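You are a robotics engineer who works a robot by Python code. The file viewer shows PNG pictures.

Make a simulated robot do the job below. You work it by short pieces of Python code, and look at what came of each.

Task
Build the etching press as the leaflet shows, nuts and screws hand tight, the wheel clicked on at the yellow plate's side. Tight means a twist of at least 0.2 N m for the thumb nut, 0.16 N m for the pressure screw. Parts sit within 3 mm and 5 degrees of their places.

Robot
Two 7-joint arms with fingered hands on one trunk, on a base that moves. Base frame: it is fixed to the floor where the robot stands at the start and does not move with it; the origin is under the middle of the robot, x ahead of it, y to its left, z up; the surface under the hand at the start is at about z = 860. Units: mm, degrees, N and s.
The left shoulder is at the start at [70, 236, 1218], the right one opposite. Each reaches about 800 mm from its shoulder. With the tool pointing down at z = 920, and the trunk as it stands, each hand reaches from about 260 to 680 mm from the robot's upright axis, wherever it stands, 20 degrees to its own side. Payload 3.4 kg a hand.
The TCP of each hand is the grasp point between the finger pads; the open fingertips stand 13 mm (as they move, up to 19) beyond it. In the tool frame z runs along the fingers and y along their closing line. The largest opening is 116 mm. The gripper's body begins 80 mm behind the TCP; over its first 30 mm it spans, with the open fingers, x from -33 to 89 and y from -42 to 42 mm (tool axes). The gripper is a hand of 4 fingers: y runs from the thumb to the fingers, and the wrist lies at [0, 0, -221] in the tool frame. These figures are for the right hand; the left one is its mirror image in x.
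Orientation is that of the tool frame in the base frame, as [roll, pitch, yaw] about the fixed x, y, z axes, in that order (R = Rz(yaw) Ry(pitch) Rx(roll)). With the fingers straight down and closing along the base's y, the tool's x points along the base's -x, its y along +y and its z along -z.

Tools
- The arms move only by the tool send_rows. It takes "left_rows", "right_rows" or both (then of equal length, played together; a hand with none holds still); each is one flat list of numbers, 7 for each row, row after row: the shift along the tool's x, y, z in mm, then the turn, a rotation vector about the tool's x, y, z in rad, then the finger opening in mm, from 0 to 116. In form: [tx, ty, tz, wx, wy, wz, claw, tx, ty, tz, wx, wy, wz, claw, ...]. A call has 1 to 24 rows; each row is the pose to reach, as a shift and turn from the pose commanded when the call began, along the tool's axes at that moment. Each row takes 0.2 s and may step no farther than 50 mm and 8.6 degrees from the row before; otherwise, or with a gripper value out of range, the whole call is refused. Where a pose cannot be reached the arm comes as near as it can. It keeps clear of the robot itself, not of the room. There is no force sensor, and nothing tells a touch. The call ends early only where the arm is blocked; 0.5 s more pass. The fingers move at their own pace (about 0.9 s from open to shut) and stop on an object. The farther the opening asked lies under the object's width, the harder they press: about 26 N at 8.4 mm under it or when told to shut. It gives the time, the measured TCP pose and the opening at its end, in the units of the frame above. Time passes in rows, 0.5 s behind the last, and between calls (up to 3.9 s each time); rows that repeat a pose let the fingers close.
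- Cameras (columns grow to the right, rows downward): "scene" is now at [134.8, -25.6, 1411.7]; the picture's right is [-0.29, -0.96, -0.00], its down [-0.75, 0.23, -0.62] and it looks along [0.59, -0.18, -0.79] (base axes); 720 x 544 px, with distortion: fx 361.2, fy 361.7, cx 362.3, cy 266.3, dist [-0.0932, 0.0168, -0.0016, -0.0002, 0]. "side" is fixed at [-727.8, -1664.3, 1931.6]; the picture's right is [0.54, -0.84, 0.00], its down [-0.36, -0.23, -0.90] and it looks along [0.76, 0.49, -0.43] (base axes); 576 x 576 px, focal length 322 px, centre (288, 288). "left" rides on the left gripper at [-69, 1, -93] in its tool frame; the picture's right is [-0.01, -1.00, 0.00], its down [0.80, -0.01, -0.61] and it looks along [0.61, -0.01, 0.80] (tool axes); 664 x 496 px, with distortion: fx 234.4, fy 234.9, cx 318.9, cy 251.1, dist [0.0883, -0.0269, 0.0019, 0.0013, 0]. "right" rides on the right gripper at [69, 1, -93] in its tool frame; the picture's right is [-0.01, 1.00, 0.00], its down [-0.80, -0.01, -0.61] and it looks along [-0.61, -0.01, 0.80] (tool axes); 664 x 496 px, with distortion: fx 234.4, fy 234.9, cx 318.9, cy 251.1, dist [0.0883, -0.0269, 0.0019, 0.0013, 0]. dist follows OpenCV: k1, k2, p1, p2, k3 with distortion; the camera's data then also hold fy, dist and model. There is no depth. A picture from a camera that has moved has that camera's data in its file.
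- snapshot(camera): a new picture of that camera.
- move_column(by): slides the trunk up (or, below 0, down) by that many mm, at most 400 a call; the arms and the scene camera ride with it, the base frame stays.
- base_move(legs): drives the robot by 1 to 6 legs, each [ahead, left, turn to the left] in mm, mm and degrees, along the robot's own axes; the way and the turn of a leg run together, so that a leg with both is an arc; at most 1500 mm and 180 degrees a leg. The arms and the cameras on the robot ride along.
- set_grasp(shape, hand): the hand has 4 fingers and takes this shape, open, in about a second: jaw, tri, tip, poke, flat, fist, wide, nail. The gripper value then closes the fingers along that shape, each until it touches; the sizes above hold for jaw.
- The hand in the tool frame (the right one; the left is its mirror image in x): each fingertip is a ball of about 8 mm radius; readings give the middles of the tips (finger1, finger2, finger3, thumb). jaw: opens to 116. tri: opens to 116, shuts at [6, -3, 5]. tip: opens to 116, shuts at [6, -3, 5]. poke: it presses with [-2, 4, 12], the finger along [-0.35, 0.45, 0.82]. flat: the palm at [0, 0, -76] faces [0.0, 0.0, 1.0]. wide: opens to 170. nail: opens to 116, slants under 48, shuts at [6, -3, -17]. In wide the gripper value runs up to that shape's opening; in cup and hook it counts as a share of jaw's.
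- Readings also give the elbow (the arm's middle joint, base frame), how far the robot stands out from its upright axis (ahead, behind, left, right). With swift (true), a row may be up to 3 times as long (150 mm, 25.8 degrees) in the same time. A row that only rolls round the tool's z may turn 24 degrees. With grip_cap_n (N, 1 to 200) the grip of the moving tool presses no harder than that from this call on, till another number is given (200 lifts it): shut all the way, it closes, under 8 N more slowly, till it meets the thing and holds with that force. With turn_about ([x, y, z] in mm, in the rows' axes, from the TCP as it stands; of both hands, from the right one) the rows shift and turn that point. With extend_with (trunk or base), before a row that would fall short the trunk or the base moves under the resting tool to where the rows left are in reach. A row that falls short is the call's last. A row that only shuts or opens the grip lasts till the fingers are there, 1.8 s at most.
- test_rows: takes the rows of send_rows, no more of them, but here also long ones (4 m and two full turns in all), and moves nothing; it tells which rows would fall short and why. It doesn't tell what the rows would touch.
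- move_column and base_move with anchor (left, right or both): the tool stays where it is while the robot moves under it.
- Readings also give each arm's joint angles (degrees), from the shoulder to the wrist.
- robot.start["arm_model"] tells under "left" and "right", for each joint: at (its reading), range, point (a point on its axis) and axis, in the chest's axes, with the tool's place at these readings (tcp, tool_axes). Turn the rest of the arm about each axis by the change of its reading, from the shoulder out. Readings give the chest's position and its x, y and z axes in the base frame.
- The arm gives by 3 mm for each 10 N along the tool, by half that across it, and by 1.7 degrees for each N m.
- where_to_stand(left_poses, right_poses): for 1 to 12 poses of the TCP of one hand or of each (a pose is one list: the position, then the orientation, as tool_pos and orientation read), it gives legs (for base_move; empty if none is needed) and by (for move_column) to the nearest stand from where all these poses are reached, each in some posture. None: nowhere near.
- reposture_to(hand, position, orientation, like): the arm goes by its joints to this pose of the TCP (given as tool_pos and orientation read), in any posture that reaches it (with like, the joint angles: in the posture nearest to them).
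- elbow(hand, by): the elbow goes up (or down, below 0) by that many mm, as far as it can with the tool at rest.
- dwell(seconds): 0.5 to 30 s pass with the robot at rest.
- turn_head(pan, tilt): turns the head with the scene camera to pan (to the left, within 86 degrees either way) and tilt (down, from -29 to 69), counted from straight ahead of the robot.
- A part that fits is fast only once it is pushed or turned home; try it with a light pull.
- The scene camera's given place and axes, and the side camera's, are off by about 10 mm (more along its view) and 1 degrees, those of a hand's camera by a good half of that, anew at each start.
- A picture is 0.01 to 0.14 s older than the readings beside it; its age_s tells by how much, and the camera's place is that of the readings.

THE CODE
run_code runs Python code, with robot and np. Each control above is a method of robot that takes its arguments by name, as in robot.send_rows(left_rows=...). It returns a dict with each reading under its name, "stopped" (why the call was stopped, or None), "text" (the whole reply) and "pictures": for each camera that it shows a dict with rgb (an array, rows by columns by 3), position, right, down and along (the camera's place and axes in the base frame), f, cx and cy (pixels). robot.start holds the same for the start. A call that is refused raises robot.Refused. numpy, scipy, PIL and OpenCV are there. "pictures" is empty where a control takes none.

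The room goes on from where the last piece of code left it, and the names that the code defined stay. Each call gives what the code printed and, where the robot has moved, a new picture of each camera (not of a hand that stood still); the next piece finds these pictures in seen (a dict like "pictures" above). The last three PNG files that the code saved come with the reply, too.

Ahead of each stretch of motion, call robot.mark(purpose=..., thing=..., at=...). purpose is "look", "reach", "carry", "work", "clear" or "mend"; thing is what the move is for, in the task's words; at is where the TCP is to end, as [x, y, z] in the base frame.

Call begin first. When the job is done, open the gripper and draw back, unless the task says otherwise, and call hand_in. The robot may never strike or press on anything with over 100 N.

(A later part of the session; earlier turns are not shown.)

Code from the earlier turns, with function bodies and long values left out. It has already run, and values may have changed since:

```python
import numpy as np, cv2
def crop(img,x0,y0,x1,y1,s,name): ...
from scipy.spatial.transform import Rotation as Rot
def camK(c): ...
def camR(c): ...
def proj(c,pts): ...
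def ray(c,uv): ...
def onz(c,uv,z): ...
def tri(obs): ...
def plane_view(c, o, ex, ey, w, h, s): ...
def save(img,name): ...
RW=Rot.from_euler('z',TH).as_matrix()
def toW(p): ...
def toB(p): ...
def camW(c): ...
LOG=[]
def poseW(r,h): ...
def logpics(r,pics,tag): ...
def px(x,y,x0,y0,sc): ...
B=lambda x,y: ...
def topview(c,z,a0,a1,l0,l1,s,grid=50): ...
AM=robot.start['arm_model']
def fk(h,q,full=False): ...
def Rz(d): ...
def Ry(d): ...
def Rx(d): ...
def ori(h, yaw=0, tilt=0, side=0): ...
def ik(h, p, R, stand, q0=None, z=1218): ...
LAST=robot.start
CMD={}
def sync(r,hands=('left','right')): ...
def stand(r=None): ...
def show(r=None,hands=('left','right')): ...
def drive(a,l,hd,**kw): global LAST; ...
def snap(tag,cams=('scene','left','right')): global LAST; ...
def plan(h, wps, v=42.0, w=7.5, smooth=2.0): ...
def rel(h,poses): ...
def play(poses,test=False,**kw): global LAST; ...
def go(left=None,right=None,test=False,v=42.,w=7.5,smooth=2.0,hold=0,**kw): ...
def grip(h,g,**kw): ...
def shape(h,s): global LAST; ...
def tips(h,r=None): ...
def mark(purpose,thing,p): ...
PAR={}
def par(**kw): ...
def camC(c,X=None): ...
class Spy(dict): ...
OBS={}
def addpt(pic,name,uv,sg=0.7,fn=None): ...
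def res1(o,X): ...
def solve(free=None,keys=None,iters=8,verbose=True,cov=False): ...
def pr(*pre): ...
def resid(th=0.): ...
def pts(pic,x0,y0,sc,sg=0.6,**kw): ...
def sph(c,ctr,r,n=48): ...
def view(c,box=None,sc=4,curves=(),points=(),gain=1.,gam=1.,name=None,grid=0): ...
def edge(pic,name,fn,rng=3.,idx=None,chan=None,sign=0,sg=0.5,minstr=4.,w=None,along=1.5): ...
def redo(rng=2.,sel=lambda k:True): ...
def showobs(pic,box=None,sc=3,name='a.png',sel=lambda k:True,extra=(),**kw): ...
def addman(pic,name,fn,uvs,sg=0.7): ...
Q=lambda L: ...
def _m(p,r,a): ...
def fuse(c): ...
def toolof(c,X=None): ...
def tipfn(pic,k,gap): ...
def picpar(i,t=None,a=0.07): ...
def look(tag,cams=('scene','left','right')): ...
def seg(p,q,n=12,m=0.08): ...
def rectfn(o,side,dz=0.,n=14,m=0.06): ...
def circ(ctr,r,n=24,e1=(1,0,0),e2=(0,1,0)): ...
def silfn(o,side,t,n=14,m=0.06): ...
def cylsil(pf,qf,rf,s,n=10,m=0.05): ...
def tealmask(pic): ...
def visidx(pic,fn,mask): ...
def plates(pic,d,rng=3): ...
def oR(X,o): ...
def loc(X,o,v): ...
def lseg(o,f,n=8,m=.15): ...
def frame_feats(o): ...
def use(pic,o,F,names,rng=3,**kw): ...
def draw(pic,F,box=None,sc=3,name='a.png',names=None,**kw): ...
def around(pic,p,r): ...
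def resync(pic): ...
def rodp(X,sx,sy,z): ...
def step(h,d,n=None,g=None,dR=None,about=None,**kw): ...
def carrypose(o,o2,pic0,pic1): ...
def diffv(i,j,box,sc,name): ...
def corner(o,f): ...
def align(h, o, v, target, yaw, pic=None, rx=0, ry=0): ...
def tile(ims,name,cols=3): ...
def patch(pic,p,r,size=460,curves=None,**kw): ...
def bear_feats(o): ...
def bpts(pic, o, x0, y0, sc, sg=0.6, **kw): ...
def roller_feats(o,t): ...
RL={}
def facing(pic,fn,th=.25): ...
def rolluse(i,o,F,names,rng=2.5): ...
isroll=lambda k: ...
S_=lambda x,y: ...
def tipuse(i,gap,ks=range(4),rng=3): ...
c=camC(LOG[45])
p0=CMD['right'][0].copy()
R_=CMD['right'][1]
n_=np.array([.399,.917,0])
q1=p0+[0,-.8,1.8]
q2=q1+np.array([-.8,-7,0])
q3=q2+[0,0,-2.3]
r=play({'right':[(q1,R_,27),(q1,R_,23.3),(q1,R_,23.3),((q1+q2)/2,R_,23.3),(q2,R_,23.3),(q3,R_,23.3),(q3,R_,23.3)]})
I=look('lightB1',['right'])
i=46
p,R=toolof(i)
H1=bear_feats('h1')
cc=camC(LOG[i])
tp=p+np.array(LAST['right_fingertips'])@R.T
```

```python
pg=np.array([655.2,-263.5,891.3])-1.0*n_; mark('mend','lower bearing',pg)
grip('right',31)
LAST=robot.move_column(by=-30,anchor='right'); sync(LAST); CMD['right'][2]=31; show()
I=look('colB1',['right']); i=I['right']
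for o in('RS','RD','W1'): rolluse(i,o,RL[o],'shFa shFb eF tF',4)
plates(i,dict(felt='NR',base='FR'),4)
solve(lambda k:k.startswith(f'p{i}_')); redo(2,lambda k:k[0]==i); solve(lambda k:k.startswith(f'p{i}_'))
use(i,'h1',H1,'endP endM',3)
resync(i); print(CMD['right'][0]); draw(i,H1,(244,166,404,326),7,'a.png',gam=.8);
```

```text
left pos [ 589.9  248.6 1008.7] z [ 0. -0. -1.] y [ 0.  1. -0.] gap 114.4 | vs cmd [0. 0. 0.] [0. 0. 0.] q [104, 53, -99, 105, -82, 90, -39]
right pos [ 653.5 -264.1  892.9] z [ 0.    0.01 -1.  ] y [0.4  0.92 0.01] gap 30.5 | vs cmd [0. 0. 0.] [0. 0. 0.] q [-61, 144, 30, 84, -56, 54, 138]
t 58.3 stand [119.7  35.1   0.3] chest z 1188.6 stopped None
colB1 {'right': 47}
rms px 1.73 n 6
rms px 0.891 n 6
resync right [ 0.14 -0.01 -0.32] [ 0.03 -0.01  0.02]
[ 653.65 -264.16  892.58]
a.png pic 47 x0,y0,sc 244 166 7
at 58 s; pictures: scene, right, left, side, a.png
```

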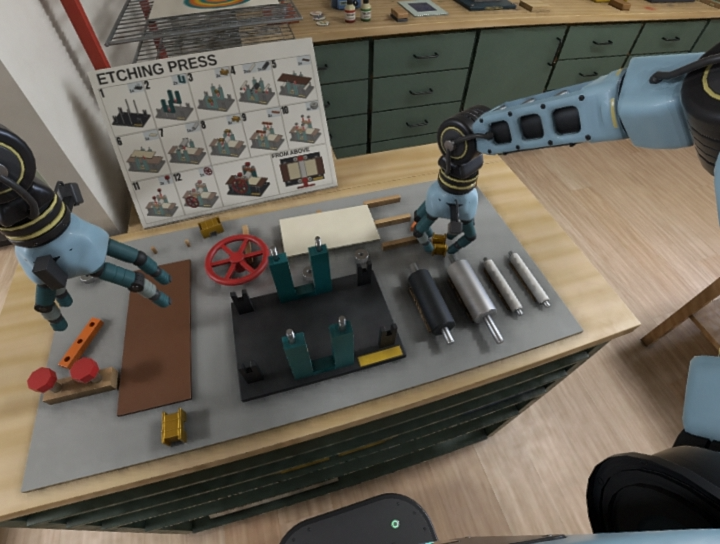

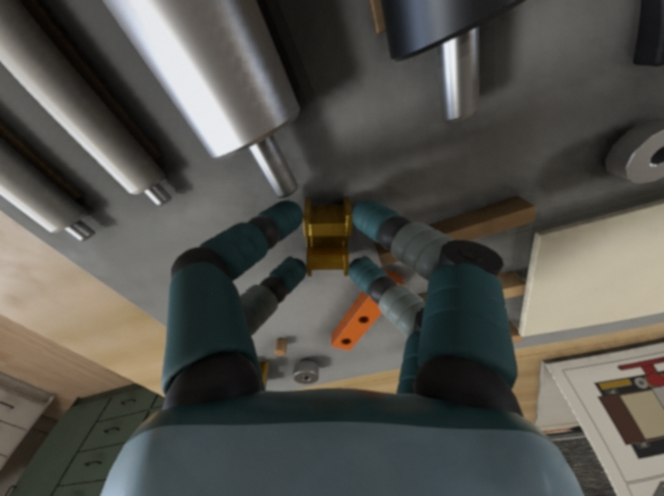

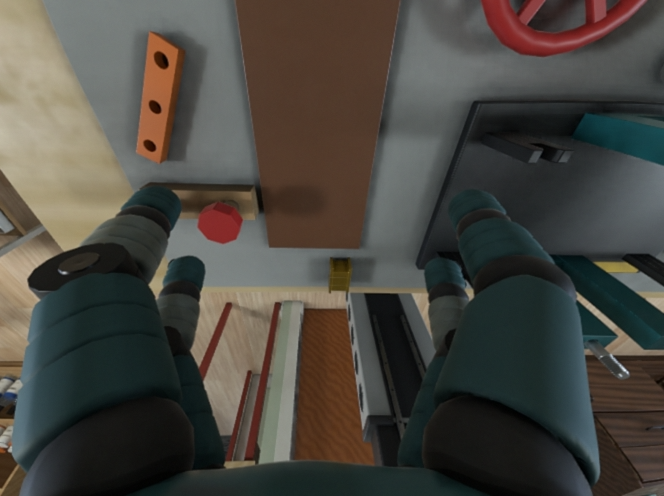

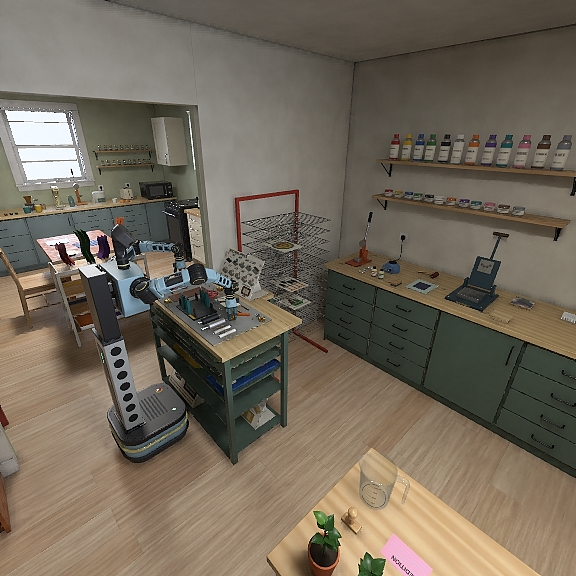

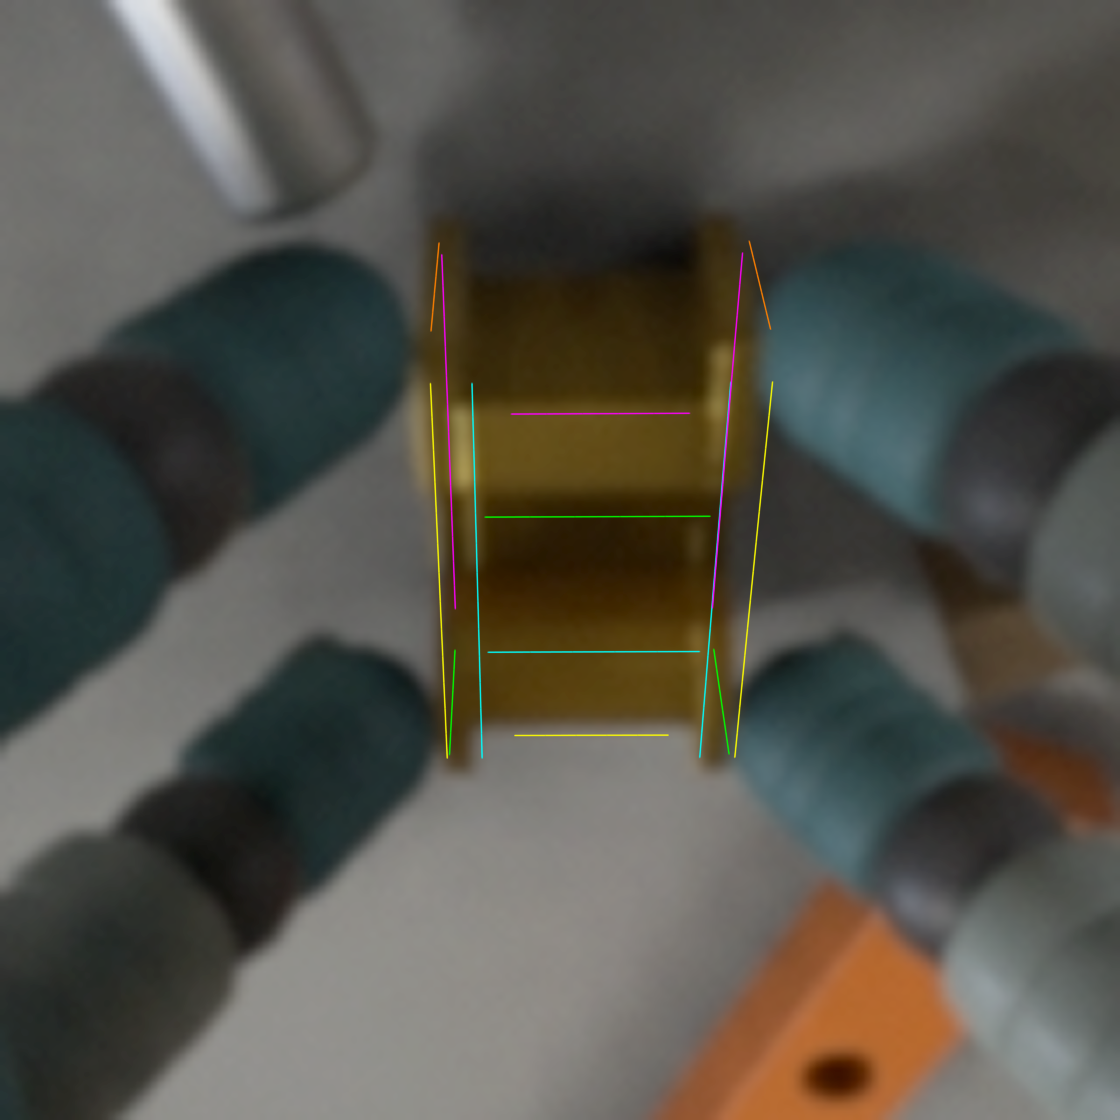

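```python
print(LAST['right_fingertips'],LAST['right_finger_gap'])
for k in [k for k in OBS if k[0]==46]: del OBS[k]
i=47
bpts(i,'h1',244,166,7,sg=.7,bFpM=(435,217),bFmM=(740,215),tNpM=(415,492),tNmM=(755,492),tFpP=(442,772),tFmP=(733,770))
use(i,'h1',H1,'endP endM',3)
solve(lambda k:k.startswith('h1'));pr('h1'); p,R=toolof(i); print('in tool',R.T@(loc(PAR,'h1',[0,0,0])-p))
```

```text
[[18.4, 20.4, 3.0], [-19.2, 20.8, 3.6], [-19.5, -20.0, 3.4], [19.6, -19.7, 3.3]] 30.5
rms px 0.756 n 4
h1 a=654.41(0.43) l=-263.54(0.22) z=890.96(0.63) yaw=-113.23(0.48)
in tool [-0.45  0.85  1.62]
at 58 s; pictures: none, as the robot has not moved
```

```python
p0=CMD['right'][0].copy(); Rg=ori('right',-23.4,0); q=np.array([654.3,-263.9,p0[2]-3.6])
r=play({'right':[((p0+q)/2,Rg,31),(q,Rg,31),(q,Rg,31),(q,Rg,16),(q,Rg,16)]}); show(hands=['right']); print(r['right_fingertips'])
I=look('gripB1',['right']); i=I['right']
view(i,(244,166,404,326),7,gam=.8,name='a.png');
```

```text
right pos [ 655.1 -263.5  888.5] z [-0.   -0.01 -1.  ] y [ 0.4   0.92 -0.01] gap 24.2 | vs cmd [ 0.8  0.4 -0.5] [-0.28  0.12 -0.2 ] q [-62, 145, 30, 83, -56, 54, 138]
t 60.0 stand [119.7  35.1   0.3] chest z 1188.6 stopped None
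[[18.9, 18.0, 4.4], [-18.7, 18.3, 4.4], [-18.8, -16.8, 3.2], [18.9, -17.4, 3.3]]
gripB1 {'right': 48}
a.png pic 48 x0,y0,sc 244 166 7
at 60 s; pictures: scene, right, side, a.png
```

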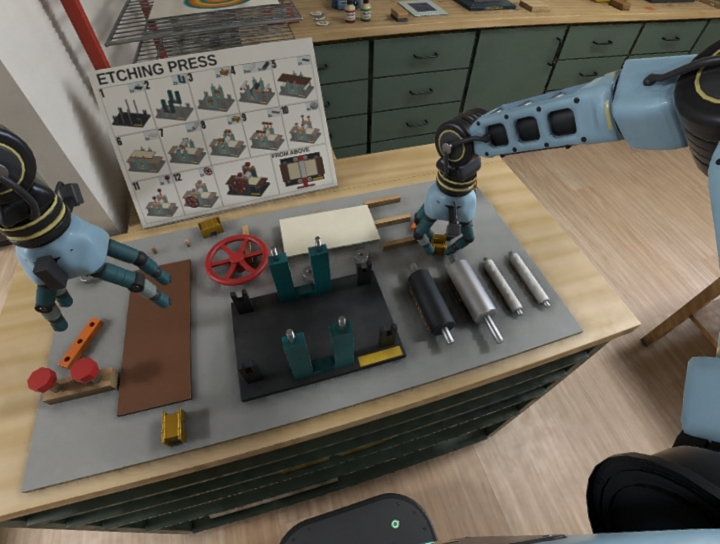

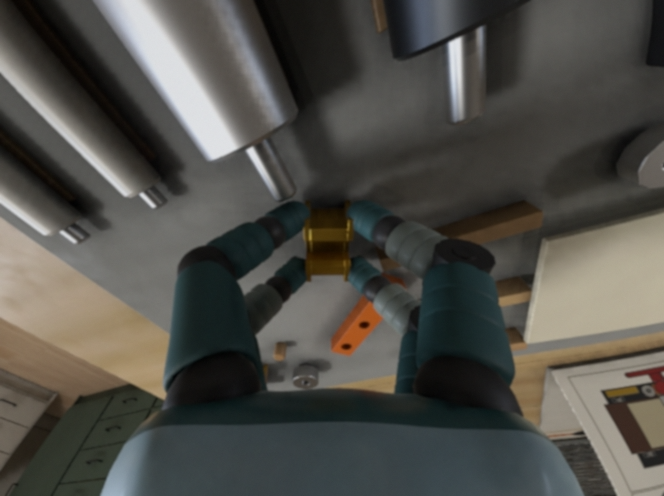

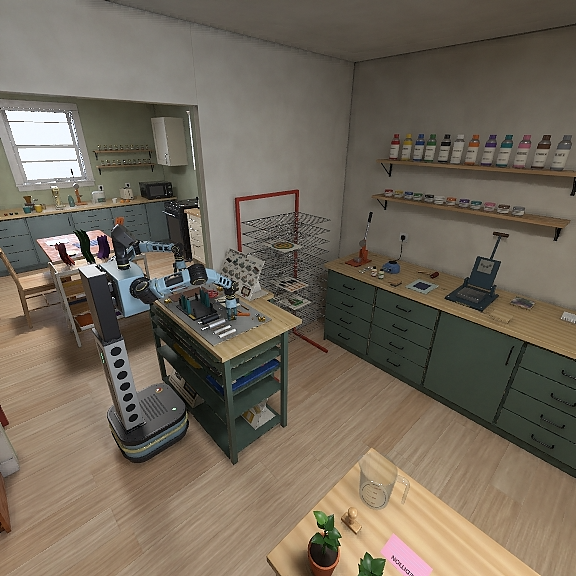

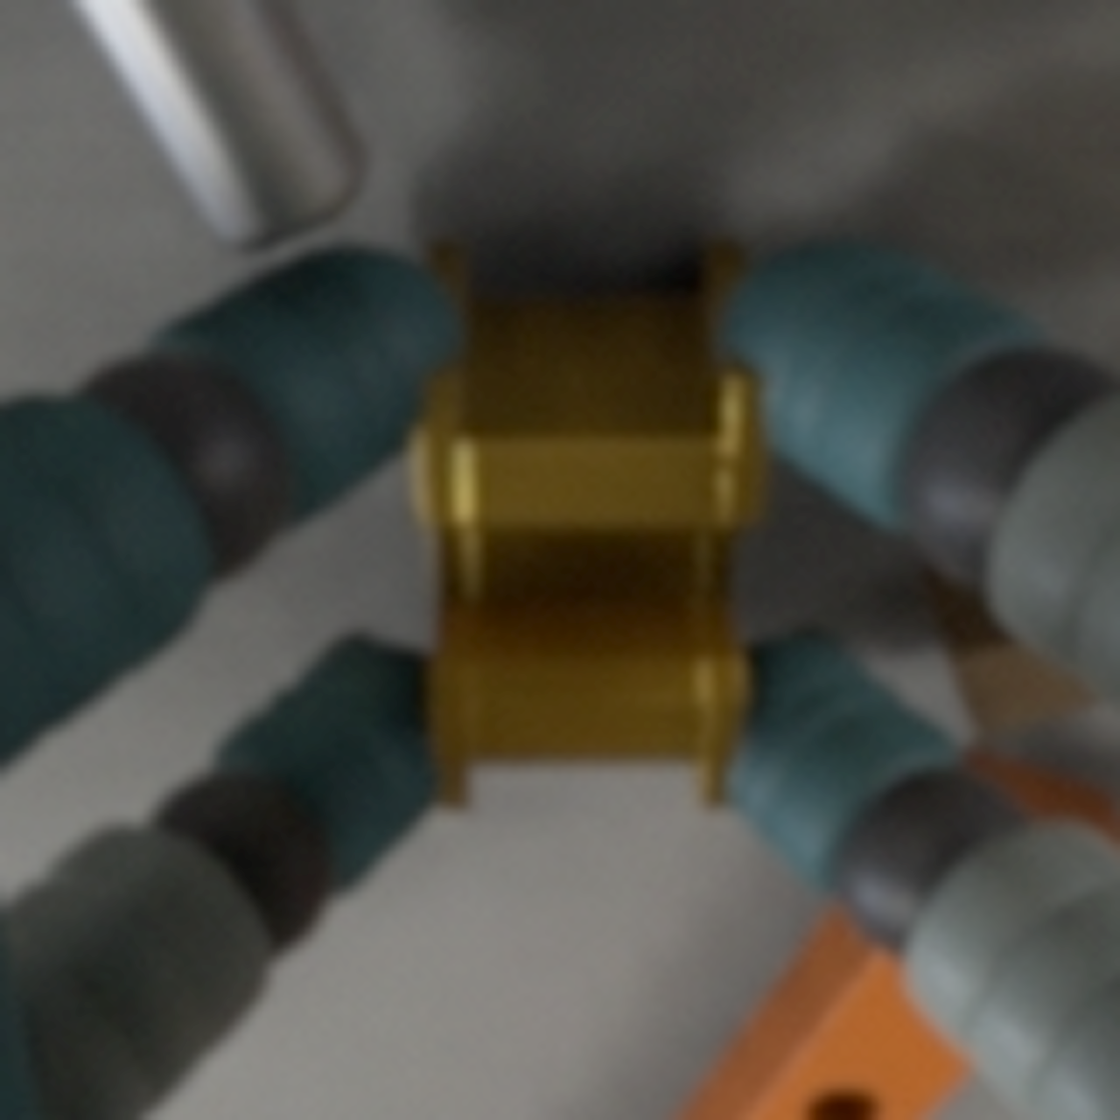

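```python
st=stand(); qn=np.array(LAST['right_joint angles']); zc=LAST['chest position'][2]
for q0 in ([100,20,90,95,95,90,0],[100,20,90,95,-85,-90,0],[100,20,-90,95,-95,90,0],[100,20,-90,95,85,-90,0],[80,20,90,95,-95,90,0]):
    q,e=ik('right',[600,-60,1080],ori('right',90),st,np.array(q0,float),zc); print(q.round(0),round(e,1),fk('right',q,True)[2][3].round(0))
print(AM['left']['axis'][:2],AM['right']['axis'][:2])
```

```text
[112. -22. 146.  23.  40. 112.  10.] 96.6 [ 316. -145.   76.]
[ 122.  -22.  146.   45. -134. -104.  171.] 100.7 [ 299. -145.  116.]
[104.  31. -89.  92. -77.  98.  63.] 0.0 [ 309. -350.   64.]
[  98.   30.  -80.   92.   98. -103. -116.] 0.0 [ 314. -348.   40.]
[ 84.  26. -63.  92. -94. 114.  64.] 0.0 [ 324. -333.  -11.]
[[0.0, -1.0, 0.0008], [-0.2721, 0.0008, 0.9623]] [[0.0, -1.0, 0.0008], [-0.9991, 0.0, 0.0433]]
at 60 s; pictures: none, as the robot has not moved
```

```python
def eul(R): return [float(x) for x in Rot.from_matrix(RW@R).as_euler('xyz',degrees=True)]
def repost(h,p,R,like):
    global LAST
    LAST=robot.reposture_to(hand=h,position=[float(x) for x in toB(p)],orientation=eul(R),like=[float(x) for x in like]); CMD[h][0]=np.array(p,float);CMD[h][1]=R; return LAST
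p0=CMD['right'][0].copy(); mark('carry','lower bearing',[617,0,940])
r=go(right=[(p0+[0,0,30],None,None,15),([600,-260,1110],ori('right',0),None)]); show(hands=['right']); print(r['right_fingertips'])
I=look('liftB1',['right'])
diffv(48,I['right'],(244,186,404,296),5,'a.png')
```

```text
right pos [ 600.1 -258.9 1108.5] z [ 0.  0. -1.] y [0. 1. 0.] gap 23.8 | vs cmd [ 0.1  1.1 -1.5] [ 0.1 -0.1 -0.1] q [-32, 134, 38, 95, -55, 84, 120]
t 62.4 stand [119.7  35.1   0.3] chest z 1188.2 stopped None
[[18.9, 18.0, 4.4], [-18.7, 18.3, 4.4], [-18.8, -16.8, 3.2], [18.9, -17.4, 3.3]]
liftB1 {'right': 49}
at 62 s; pictures: scene, right, side, a.png
```

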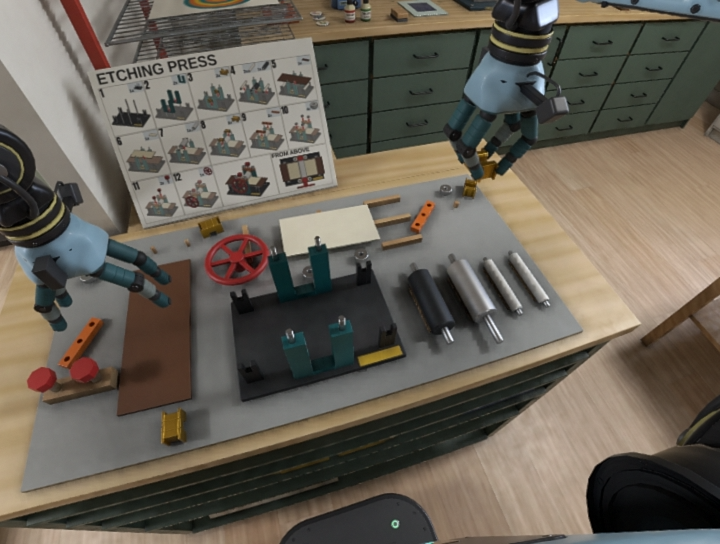

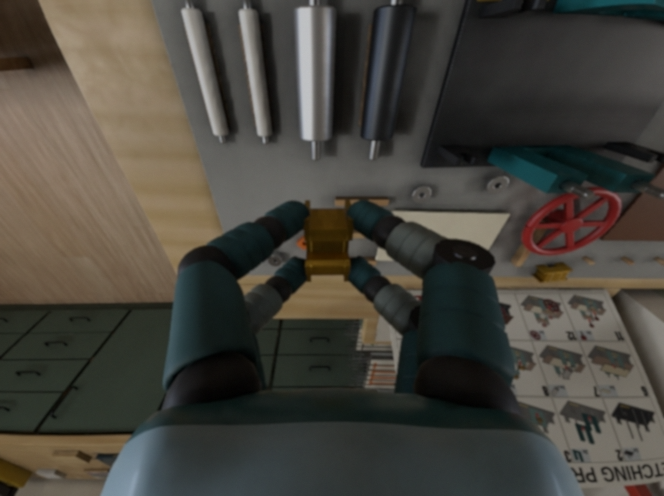

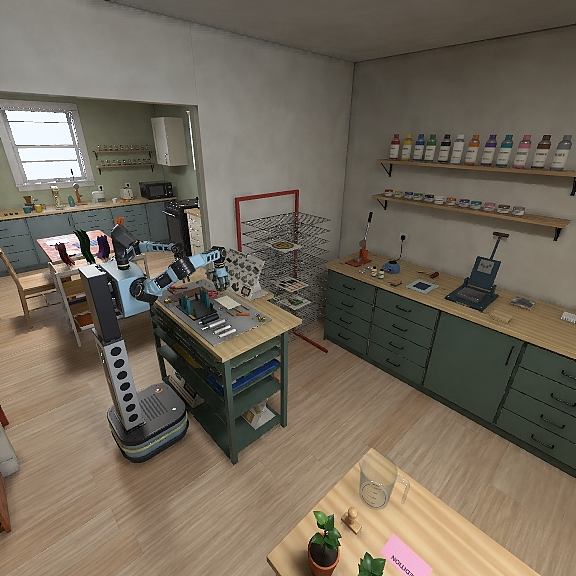

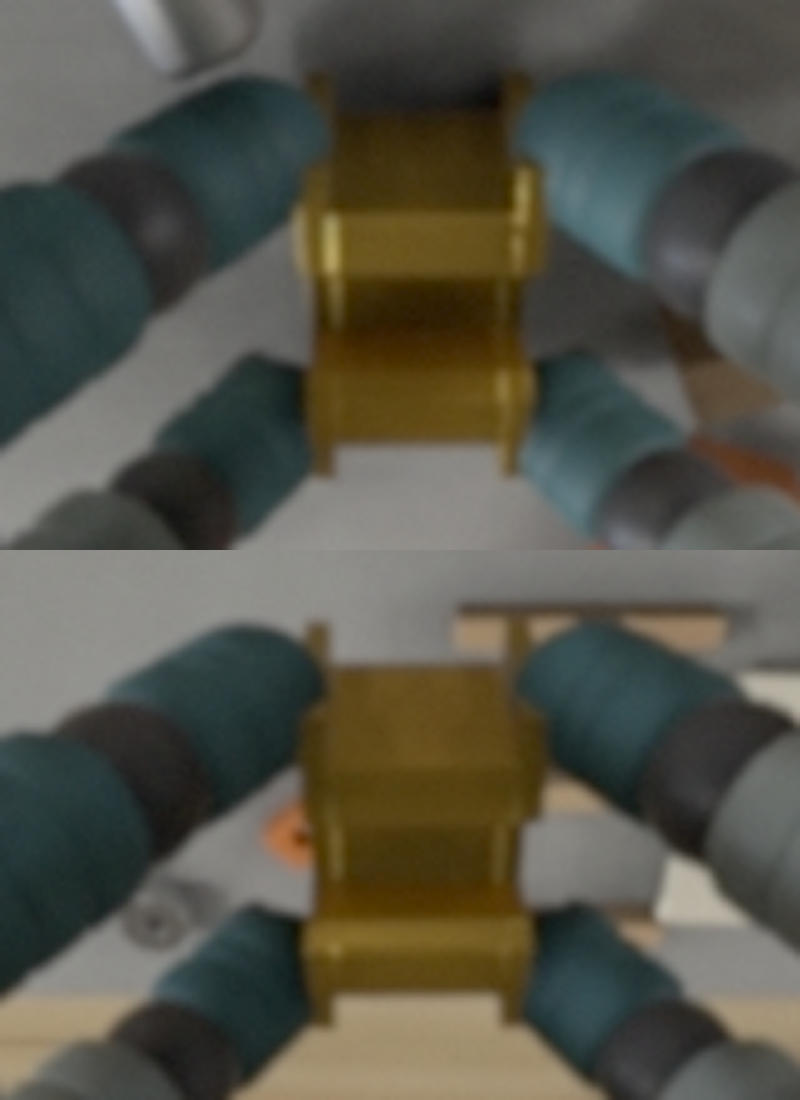

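```python
RP=ori('right',89.74,0); pe=[600,-140,1100]
q,e=ik('right',pe,RP,stand(),np.array([104,31,-89,92,-77,98,63.]),LAST['chest position'][2]); print(q.round(0),e)
try:
    r=repost('right',pe,RP,q); show(); print(r['right_fingertips'])
    I=look('repost',['right','scene'])
    diffv(49,I['right'],(244,186,404,296),5,'a.png')
except robot.Refused as ex: print('refused',ex)
```

```text
[106.  43. -88.  96. -76. 102.  55.] 4.449076309994593e-05
refused it found no way there; nothing moved
at 62 s; pictures: scene, side
```

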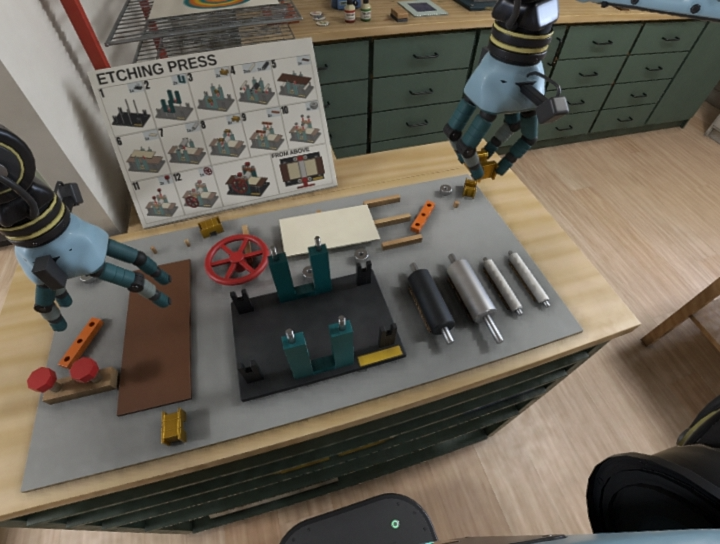

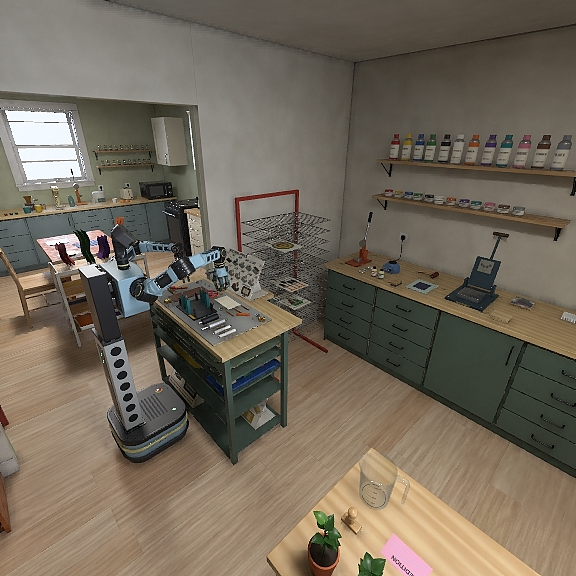

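```python
st=stand(); qn=np.array(LAST['right_joint angles']); zc=LAST['chest position'][2]
def fkW(h,q):
    p,R=fk(h,q); Rc=Rz(st[2]); return np.array([st[0],st[1],zc])+Rc@np.array([9,-1,0])+Rc@p, Rc@R
pa=fkW('right',qn)[0]; res=[]
for a in (480,540,600):
  for l in (-200,-280,-360,-440):
    for j1 in (80,110,135):
        q,e=ik('right',[a,l,1110],ori('right',60),st,np.array([j1,50,-90+(100-j1),96,-76,102,55.]),zc)
        if e>1: continue
        ps=[fkW('right',qn+(q-qn)*t) for t in np.linspace(0,1,21)]; Pp=np.array([p for p,_ in ps]); pb=Pp[-1]
        tt=np.clip((Pp-pa)@(pb-pa)/((pb-pa)@(pb-pa)),0,1); dev=np.linalg.norm(Pp-pa-tt[:,None]*(pb-pa),axis=1).max()
        res.append((a,l,q.round(0).tolist(),round(dev),round(Pp[:,2].min()),round(max(np.degrees(np.arccos(-R[2,2])) for _,R in ps))))
for x in res: print(x)
```

```text
code57:13: RuntimeWarning: invalid value encountered in arccos
  res.append((a,l,q.round(0).tolist(),round(dev),round(Pp[:,2].min()),round(max(np.degrees(np.arccos(-R[2,2])) for _,R in ps))))
(480, -200, [93.0, 65.0, -64.0, 125.0, -72.0, 112.0, 94.0], 146, 1087, 17)
(480, -200, [120.0, 68.0, -94.0, 125.0, -66.0, 103.0, 90.0], 155, 1088, 22)
(480, -200, [144.0, 65.0, -120.0, 125.0, -61.0, 95.0, 86.0], 157, 1088, 28)
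(480, -280, [90.0, 79.0, -61.0, 123.0, -74.0, 114.0, 77.0], 113, 1097, 10)
(480, -280, [119.0, 80.0, -93.0, 123.0, -71.0, 109.0, 76.0], 130, 1090, 14)
(480, -280, [145.0, 79.0, -120.0, 123.0, -69.0, 105.0, 74.0], 140, 1083, 20)
(480, -360, [88.0, 89.0, -62.0, 116.0, -77.0, 114.0, 60.0], 71, 1104, 5)
(480, -360, [118.0, 89.0, -92.0, 116.0, -77.0, 114.0, 60.0], 87, 1094, 9)
(480, -360, [144.0, 89.0, -117.0, 116.0, -77.0, 113.0, 60.0], 100, 1084, 13)
(480, -440, [87.0, 94.0, -61.0, 105.0, -83.0, 114.0, 43.0], 63, 1108, 7)
(480, -440, [87.0, 94.0, -61.0, 105.0, -83.0, 114.0, 43.0], 63, 1108, 7)
(480, -440, [87.0, 94.0, -61.0, 105.0, -83.0, 114.0, 43.0], 63, 1108, 7)
(540, -200, [92.0, 58.0, -67.0, 112.0, -79.0, 113.0, 87.0], 166, 1071, 19)
(540, -200, [118.0, 60.0, -96.0, 112.0, -70.0, 101.0, 84.0], 167, 1072, 24)
(540, -200, [138.0, 56.0, -120.0, 112.0, -63.0, 92.0, 79.0], 164, 1071, 31)
(540, -280, [90.0, 69.0, -64.0, 110.0, -81.0, 114.0, 73.0], 139, 1081, 13)
(540, -280, [118.0, 71.0, -96.0, 110.0, -74.0, 106.0, 71.0], 148, 1074, 18)
(540, -280, [141.0, 68.0, -123.0, 110.0, -69.0, 99.0, 68.0], 150, 1066, 24)
(540, -360, [91.0, 77.0, -66.0, 103.0, -84.0, 114.0, 57.0], 97, 1089, 9)
(540, -360, [117.0, 78.0, -96.0, 103.0, -79.0, 110.0, 57.0], 107, 1077, 14)
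(540, -360, [142.0, 76.0, -123.0, 103.0, -75.0, 105.0, 55.0], 111, 1064, 19)
(540, -440, [95.0, 82.0, -71.0, 92.0, -88.0, 114.0, 41.0], 73, 1091, 7)
(540, -440, [118.0, 82.0, -96.0, 92.0, -85.0, 112.0, 41.0], 82, 1078, 11)
(540, -440, [142.0, 81.0, -123.0, 92.0, -81.0, 108.0, 41.0], 86, 1062, 16)
(600, -200, [94.0, 50.0, -70.0, 96.0, -85.0, 113.0, 79.0], 185, 1053, 21)
(600, -200, [115.0, 51.0, -97.0, 96.0, -73.0, 101.0, 76.0], 181, 1052, 28)
(600, -200, [132.0, 48.0, -119.0, 96.0, -63.0, 91.0, 72.0], 174, 1050, 35)
(600, -280, [92.0, 59.0, -68.0, 94.0, -87.0, 114.0, 66.0], 180, 1062, 16)
(600, -280, [115.0, 61.0, -98.0, 94.0, -76.0, 104.0, 65.0], 180, 1054, 23)
(600, -280, [134.0, 57.0, -122.0, 94.0, -67.0, 95.0, 62.0], 174, 1045, 29)
(600, -360, [92.0, 66.0, -68.0, 88.0, -90.0, 114.0, 52.0], 140, 1068, 13)
(600, -360, [116.0, 67.0, -98.0, 88.0, -80.0, 106.0, 52.0], 141, 1055, 19)
(600, -360, [135.0, 64.0, -124.0, 88.0, -72.0, 98.0, 50.0], 136, 1039, 25)
(600, -440, [94.0, 69.0, -69.0, 76.0, -95.0, 114.0, 37.0], 115, 1070, 11)
(600, -440, [117.0, 70.0, -100.0, 76.0, -85.0, 107.0, 37.0], 117, 1050, 17)
(600, -440, [135.0, 67.0, -126.0, 76.0, -75.0, 100.0, 36.0], 113, 1029, 23)
at 62 s; pictures: none, as the robot has not moved
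```

```python
for pe in ([540,-230,1110],[520,-280,1110],[500,-340,1110]):
    Re=ori('right',65); q,e=ik('right',pe,Re,stand(),np.array([108,60,-85,110,-74,104,72.]),zc); print(pe,q.round(0),e)
    try:
        r=repost('right',pe,Re,q); break
    except robot.Refused as ex: print('refused',ex)
show(); print(LAST['right_fingertips'])
I=look('repost',['right','scene'])
diffv(49,I['right'],(244,186,404,296),5,'a.png')
```

```text
[540, -230, 1110] [109.  64. -86. 112. -74. 107.  75.] 1.68039725278261e-05
refused it found no way there; nothing moved
[520, -280, 1110] [109.  74. -85. 114. -75. 109.  68.] 4.5518603339895446e-05
left pos [ 589.   249.3 1010. ] z [ 0.01 -0.   -1.  ] y [ 0.  1. -0.] gap 114.4 | vs cmd [-0.9  0.7  1.3] [-0.  -0.1 -0. ] q [103, 53, -98, 105, -82, 90, -39]
right pos [ 521.3 -280.7 1109.6] z [-0.  0. -1.] y [-0.91  0.42  0.  ] gap 23.9 | vs cmd [ 1.3 -0.7 -0.4] [0.08 0.18 0.  ] q [108, 73, -84, 114, -75, 109, 69]
t 66.5 stand [119.7  35.1   0.3] chest z 1189.3 stopped None
[[20.2, 16.6, 2.9], [-18.9, 17.2, 3.9], [-18.8, -16.8, 3.2], [18.9, -17.4, 3.3]]
repost {'right': 50, 'scene': 51}
at 66 s; pictures: scene, right, side, a.png
```

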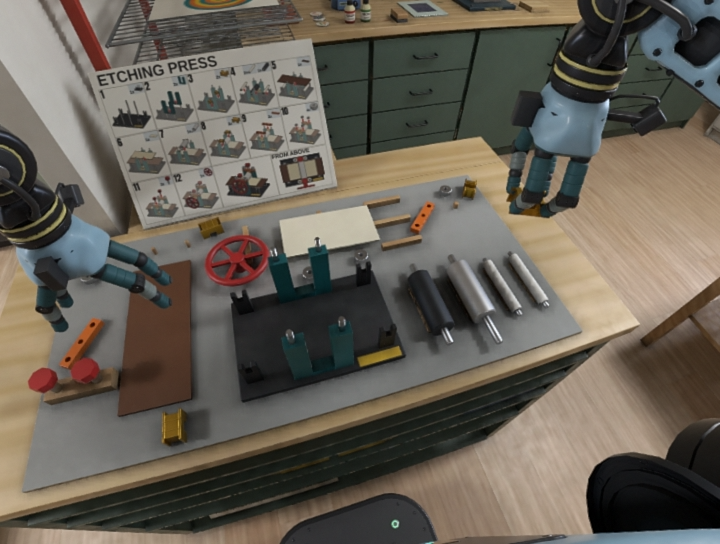

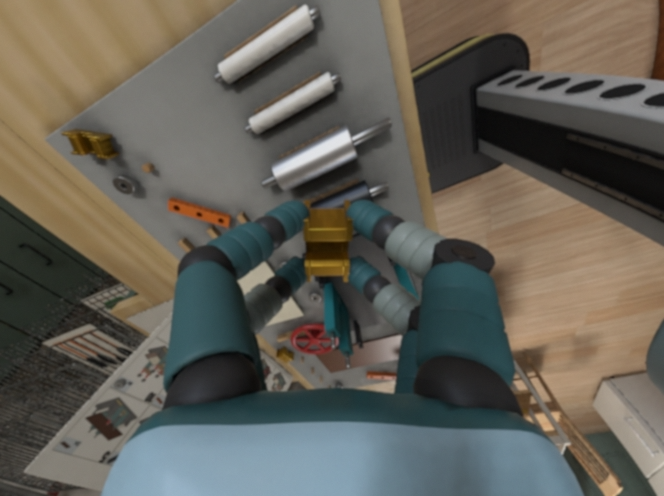

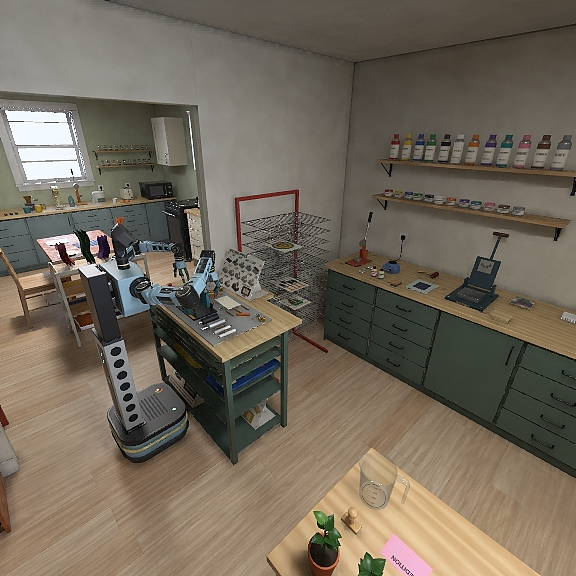

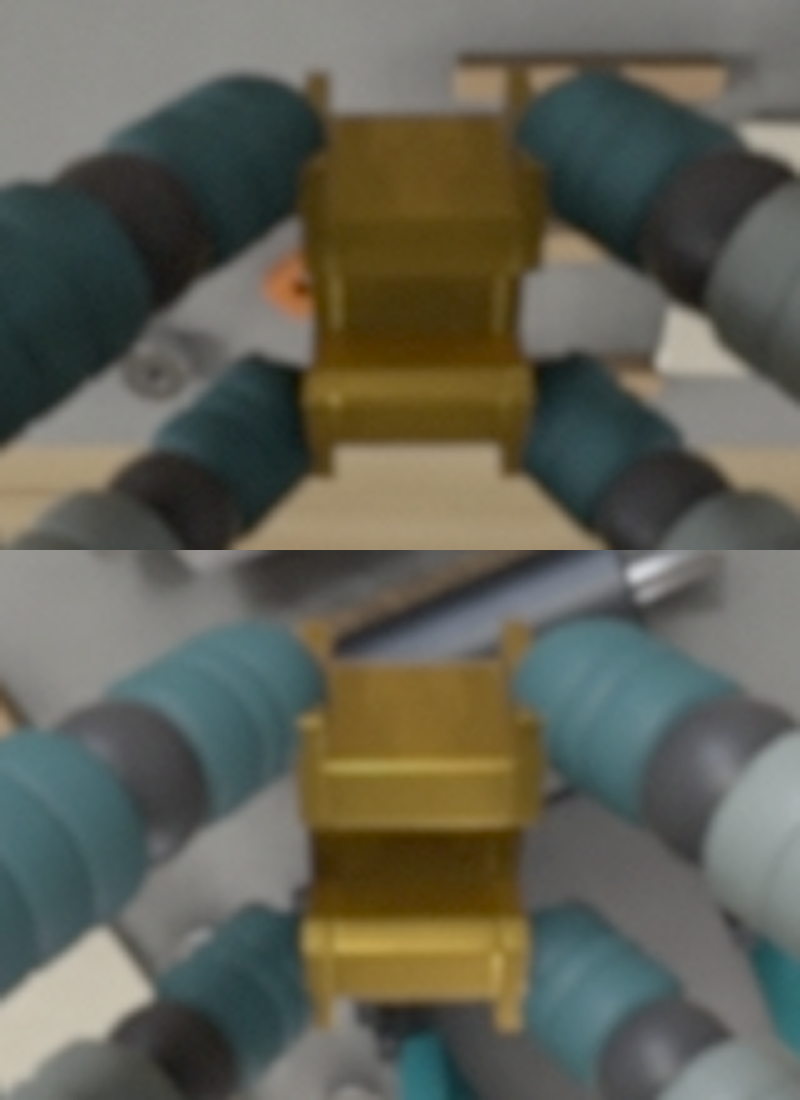

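```python
src6=r'''
HELD={}  # object name -> reference rotation of the object in the tool frame
def opose(X,o):
    if isinstance(o,tuple):
        n,pic=o; p,R=toolof(LOG[pic],X); return p+R@np.array([X[n+'_a'],X[n+'_l'],X[n+'_z']]), R@HELD[n]@Rz(X[n+'_yaw'])@Ry(X[n+'_ry'])@Rx(X[n+'_rx'])
    return np.array([X[o+'_a'],X[o+'_l'],X[o+'_z']]), Rz(X[o+'_yaw'])@Ry(X.get(o+'_ry',0.))@Rx(X.get(o+'_rx',0.))
def oR(X,o): return opose(X,o)[1]
def loc(X,o,v):
    p,R=opose(X,o); return p+np.array(v,float)@R.T
def hold(n,pic,p,R,st=1.5,sr=1.5):
    pt,Rt=toolof(pic); HELD[n]=Rt.T@R; q=Rt.T@(np.array(p)-pt)
    par(**{n+'_a':(q[0],st),n+'_l':(q[1],st),n+'_z':(q[2],st),n+'_yaw':(0,sr),n+'_ry':(0,sr),n+'_rx':(0,sr)})
def oname(o): return o[0] if isinstance(o,tuple) else o
def use(pic,o,F,names,rng=3,**kw):
    for n in names.split(): edge(pic,oname(o)+'.'+n,F[n],rng,**kw)
def bpts(pic,o,x0,y0,sc,sg=.6,**kw):
    for n,uv in kw.items():
        sx=1 if n[2]=='p' else -1; sy=1 if n[3]=='P' else -1; kx,ky={'F':('be_T','be_W'),'B':('be_t','be_w'),'N':('be_T','be_n')}[n[1]]
        addpt(pic,oname(o)+'.'+n,px(*uv,x0,y0,sc),sg,corner(o,lambda X,n=n,sx=sx,sy=sy,kx=kx,ky=ky:[sx*X[kx]/2,sy*X[ky]/2,{'t':0,'b':-X['be_H'],'d':-X['be_D']}[n[0]]]))
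def ypr(o): return Rot.from_matrix(oR(PAR,o)).as_euler('ZYX',degrees=True)
'''
exec(src6)
picpar(48); hold('g1',48,[654.6,-263.6,891.8],Rz(-113.4))
par(fF_a=617.2,fF_l=.3,fF_z=983.5,fF_yaw=-.26,fN_a=481.2,fN_l=.9,fN_z=983.5,fN_yaw=-.26); FF=frame_feats('fF');FN=frame_feats('fN')
resync(50)
ph=np.array([617.2,.3,1010.]); mark('carry','lower bearing',ph)
wp=[([600,-70,1075],RP,None),(ph+[0,0,45],RP,None,30),(ph,RP,None,12)]
t=go(right=wp+[(ph+[0,0,-75],RP,None)],test=True)
if 'every row' in t['text']:
    r=go(right=wp); show(hands=['right']); I=look('hoverB1'); i=I['right']; G1=bear_feats(('g1',i))
    draw(i,[G1,FF],(244,110,414,330),6,'a.png',gam=.8); draw(I['scene'],[G1,FF],(255,200,355,300),11,'b.png',gam=.8)
```

```text
resync right [ 0.57 -0.7  -0.35] [ 0.09  0.19 -0.1 ]
every row is in reach
right fingertips at the last pose, as now bent (base frame): [[577.0, -163.0, 932.0], [587.0, -126.0, 931.0], [620.0, -134.0, 932.0], [610.0, -171.0, 932.0]]
right pos [ 616.     1.5 1011.4] z [ 0. -0. -1.] y [-1.  0. -0.] gap 23.9 | vs cmd [-1.2  1.2  1.4] [-0.2  -0.2   0.16] q [99, 18, -93, 83, -82, 91, 65]
t 69.6 stand [119.7  35.1   0.3] chest z 1187.6 stopped None
hoverB1 {'scene': 52, 'left': 53, 'right': 54}
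a.png pic 54 x0,y0,sc 244 110 6
b.png pic 52 x0,y0,sc 255 200 11
at 70 s; pictures: scene, right, side, a.png, b.png
```

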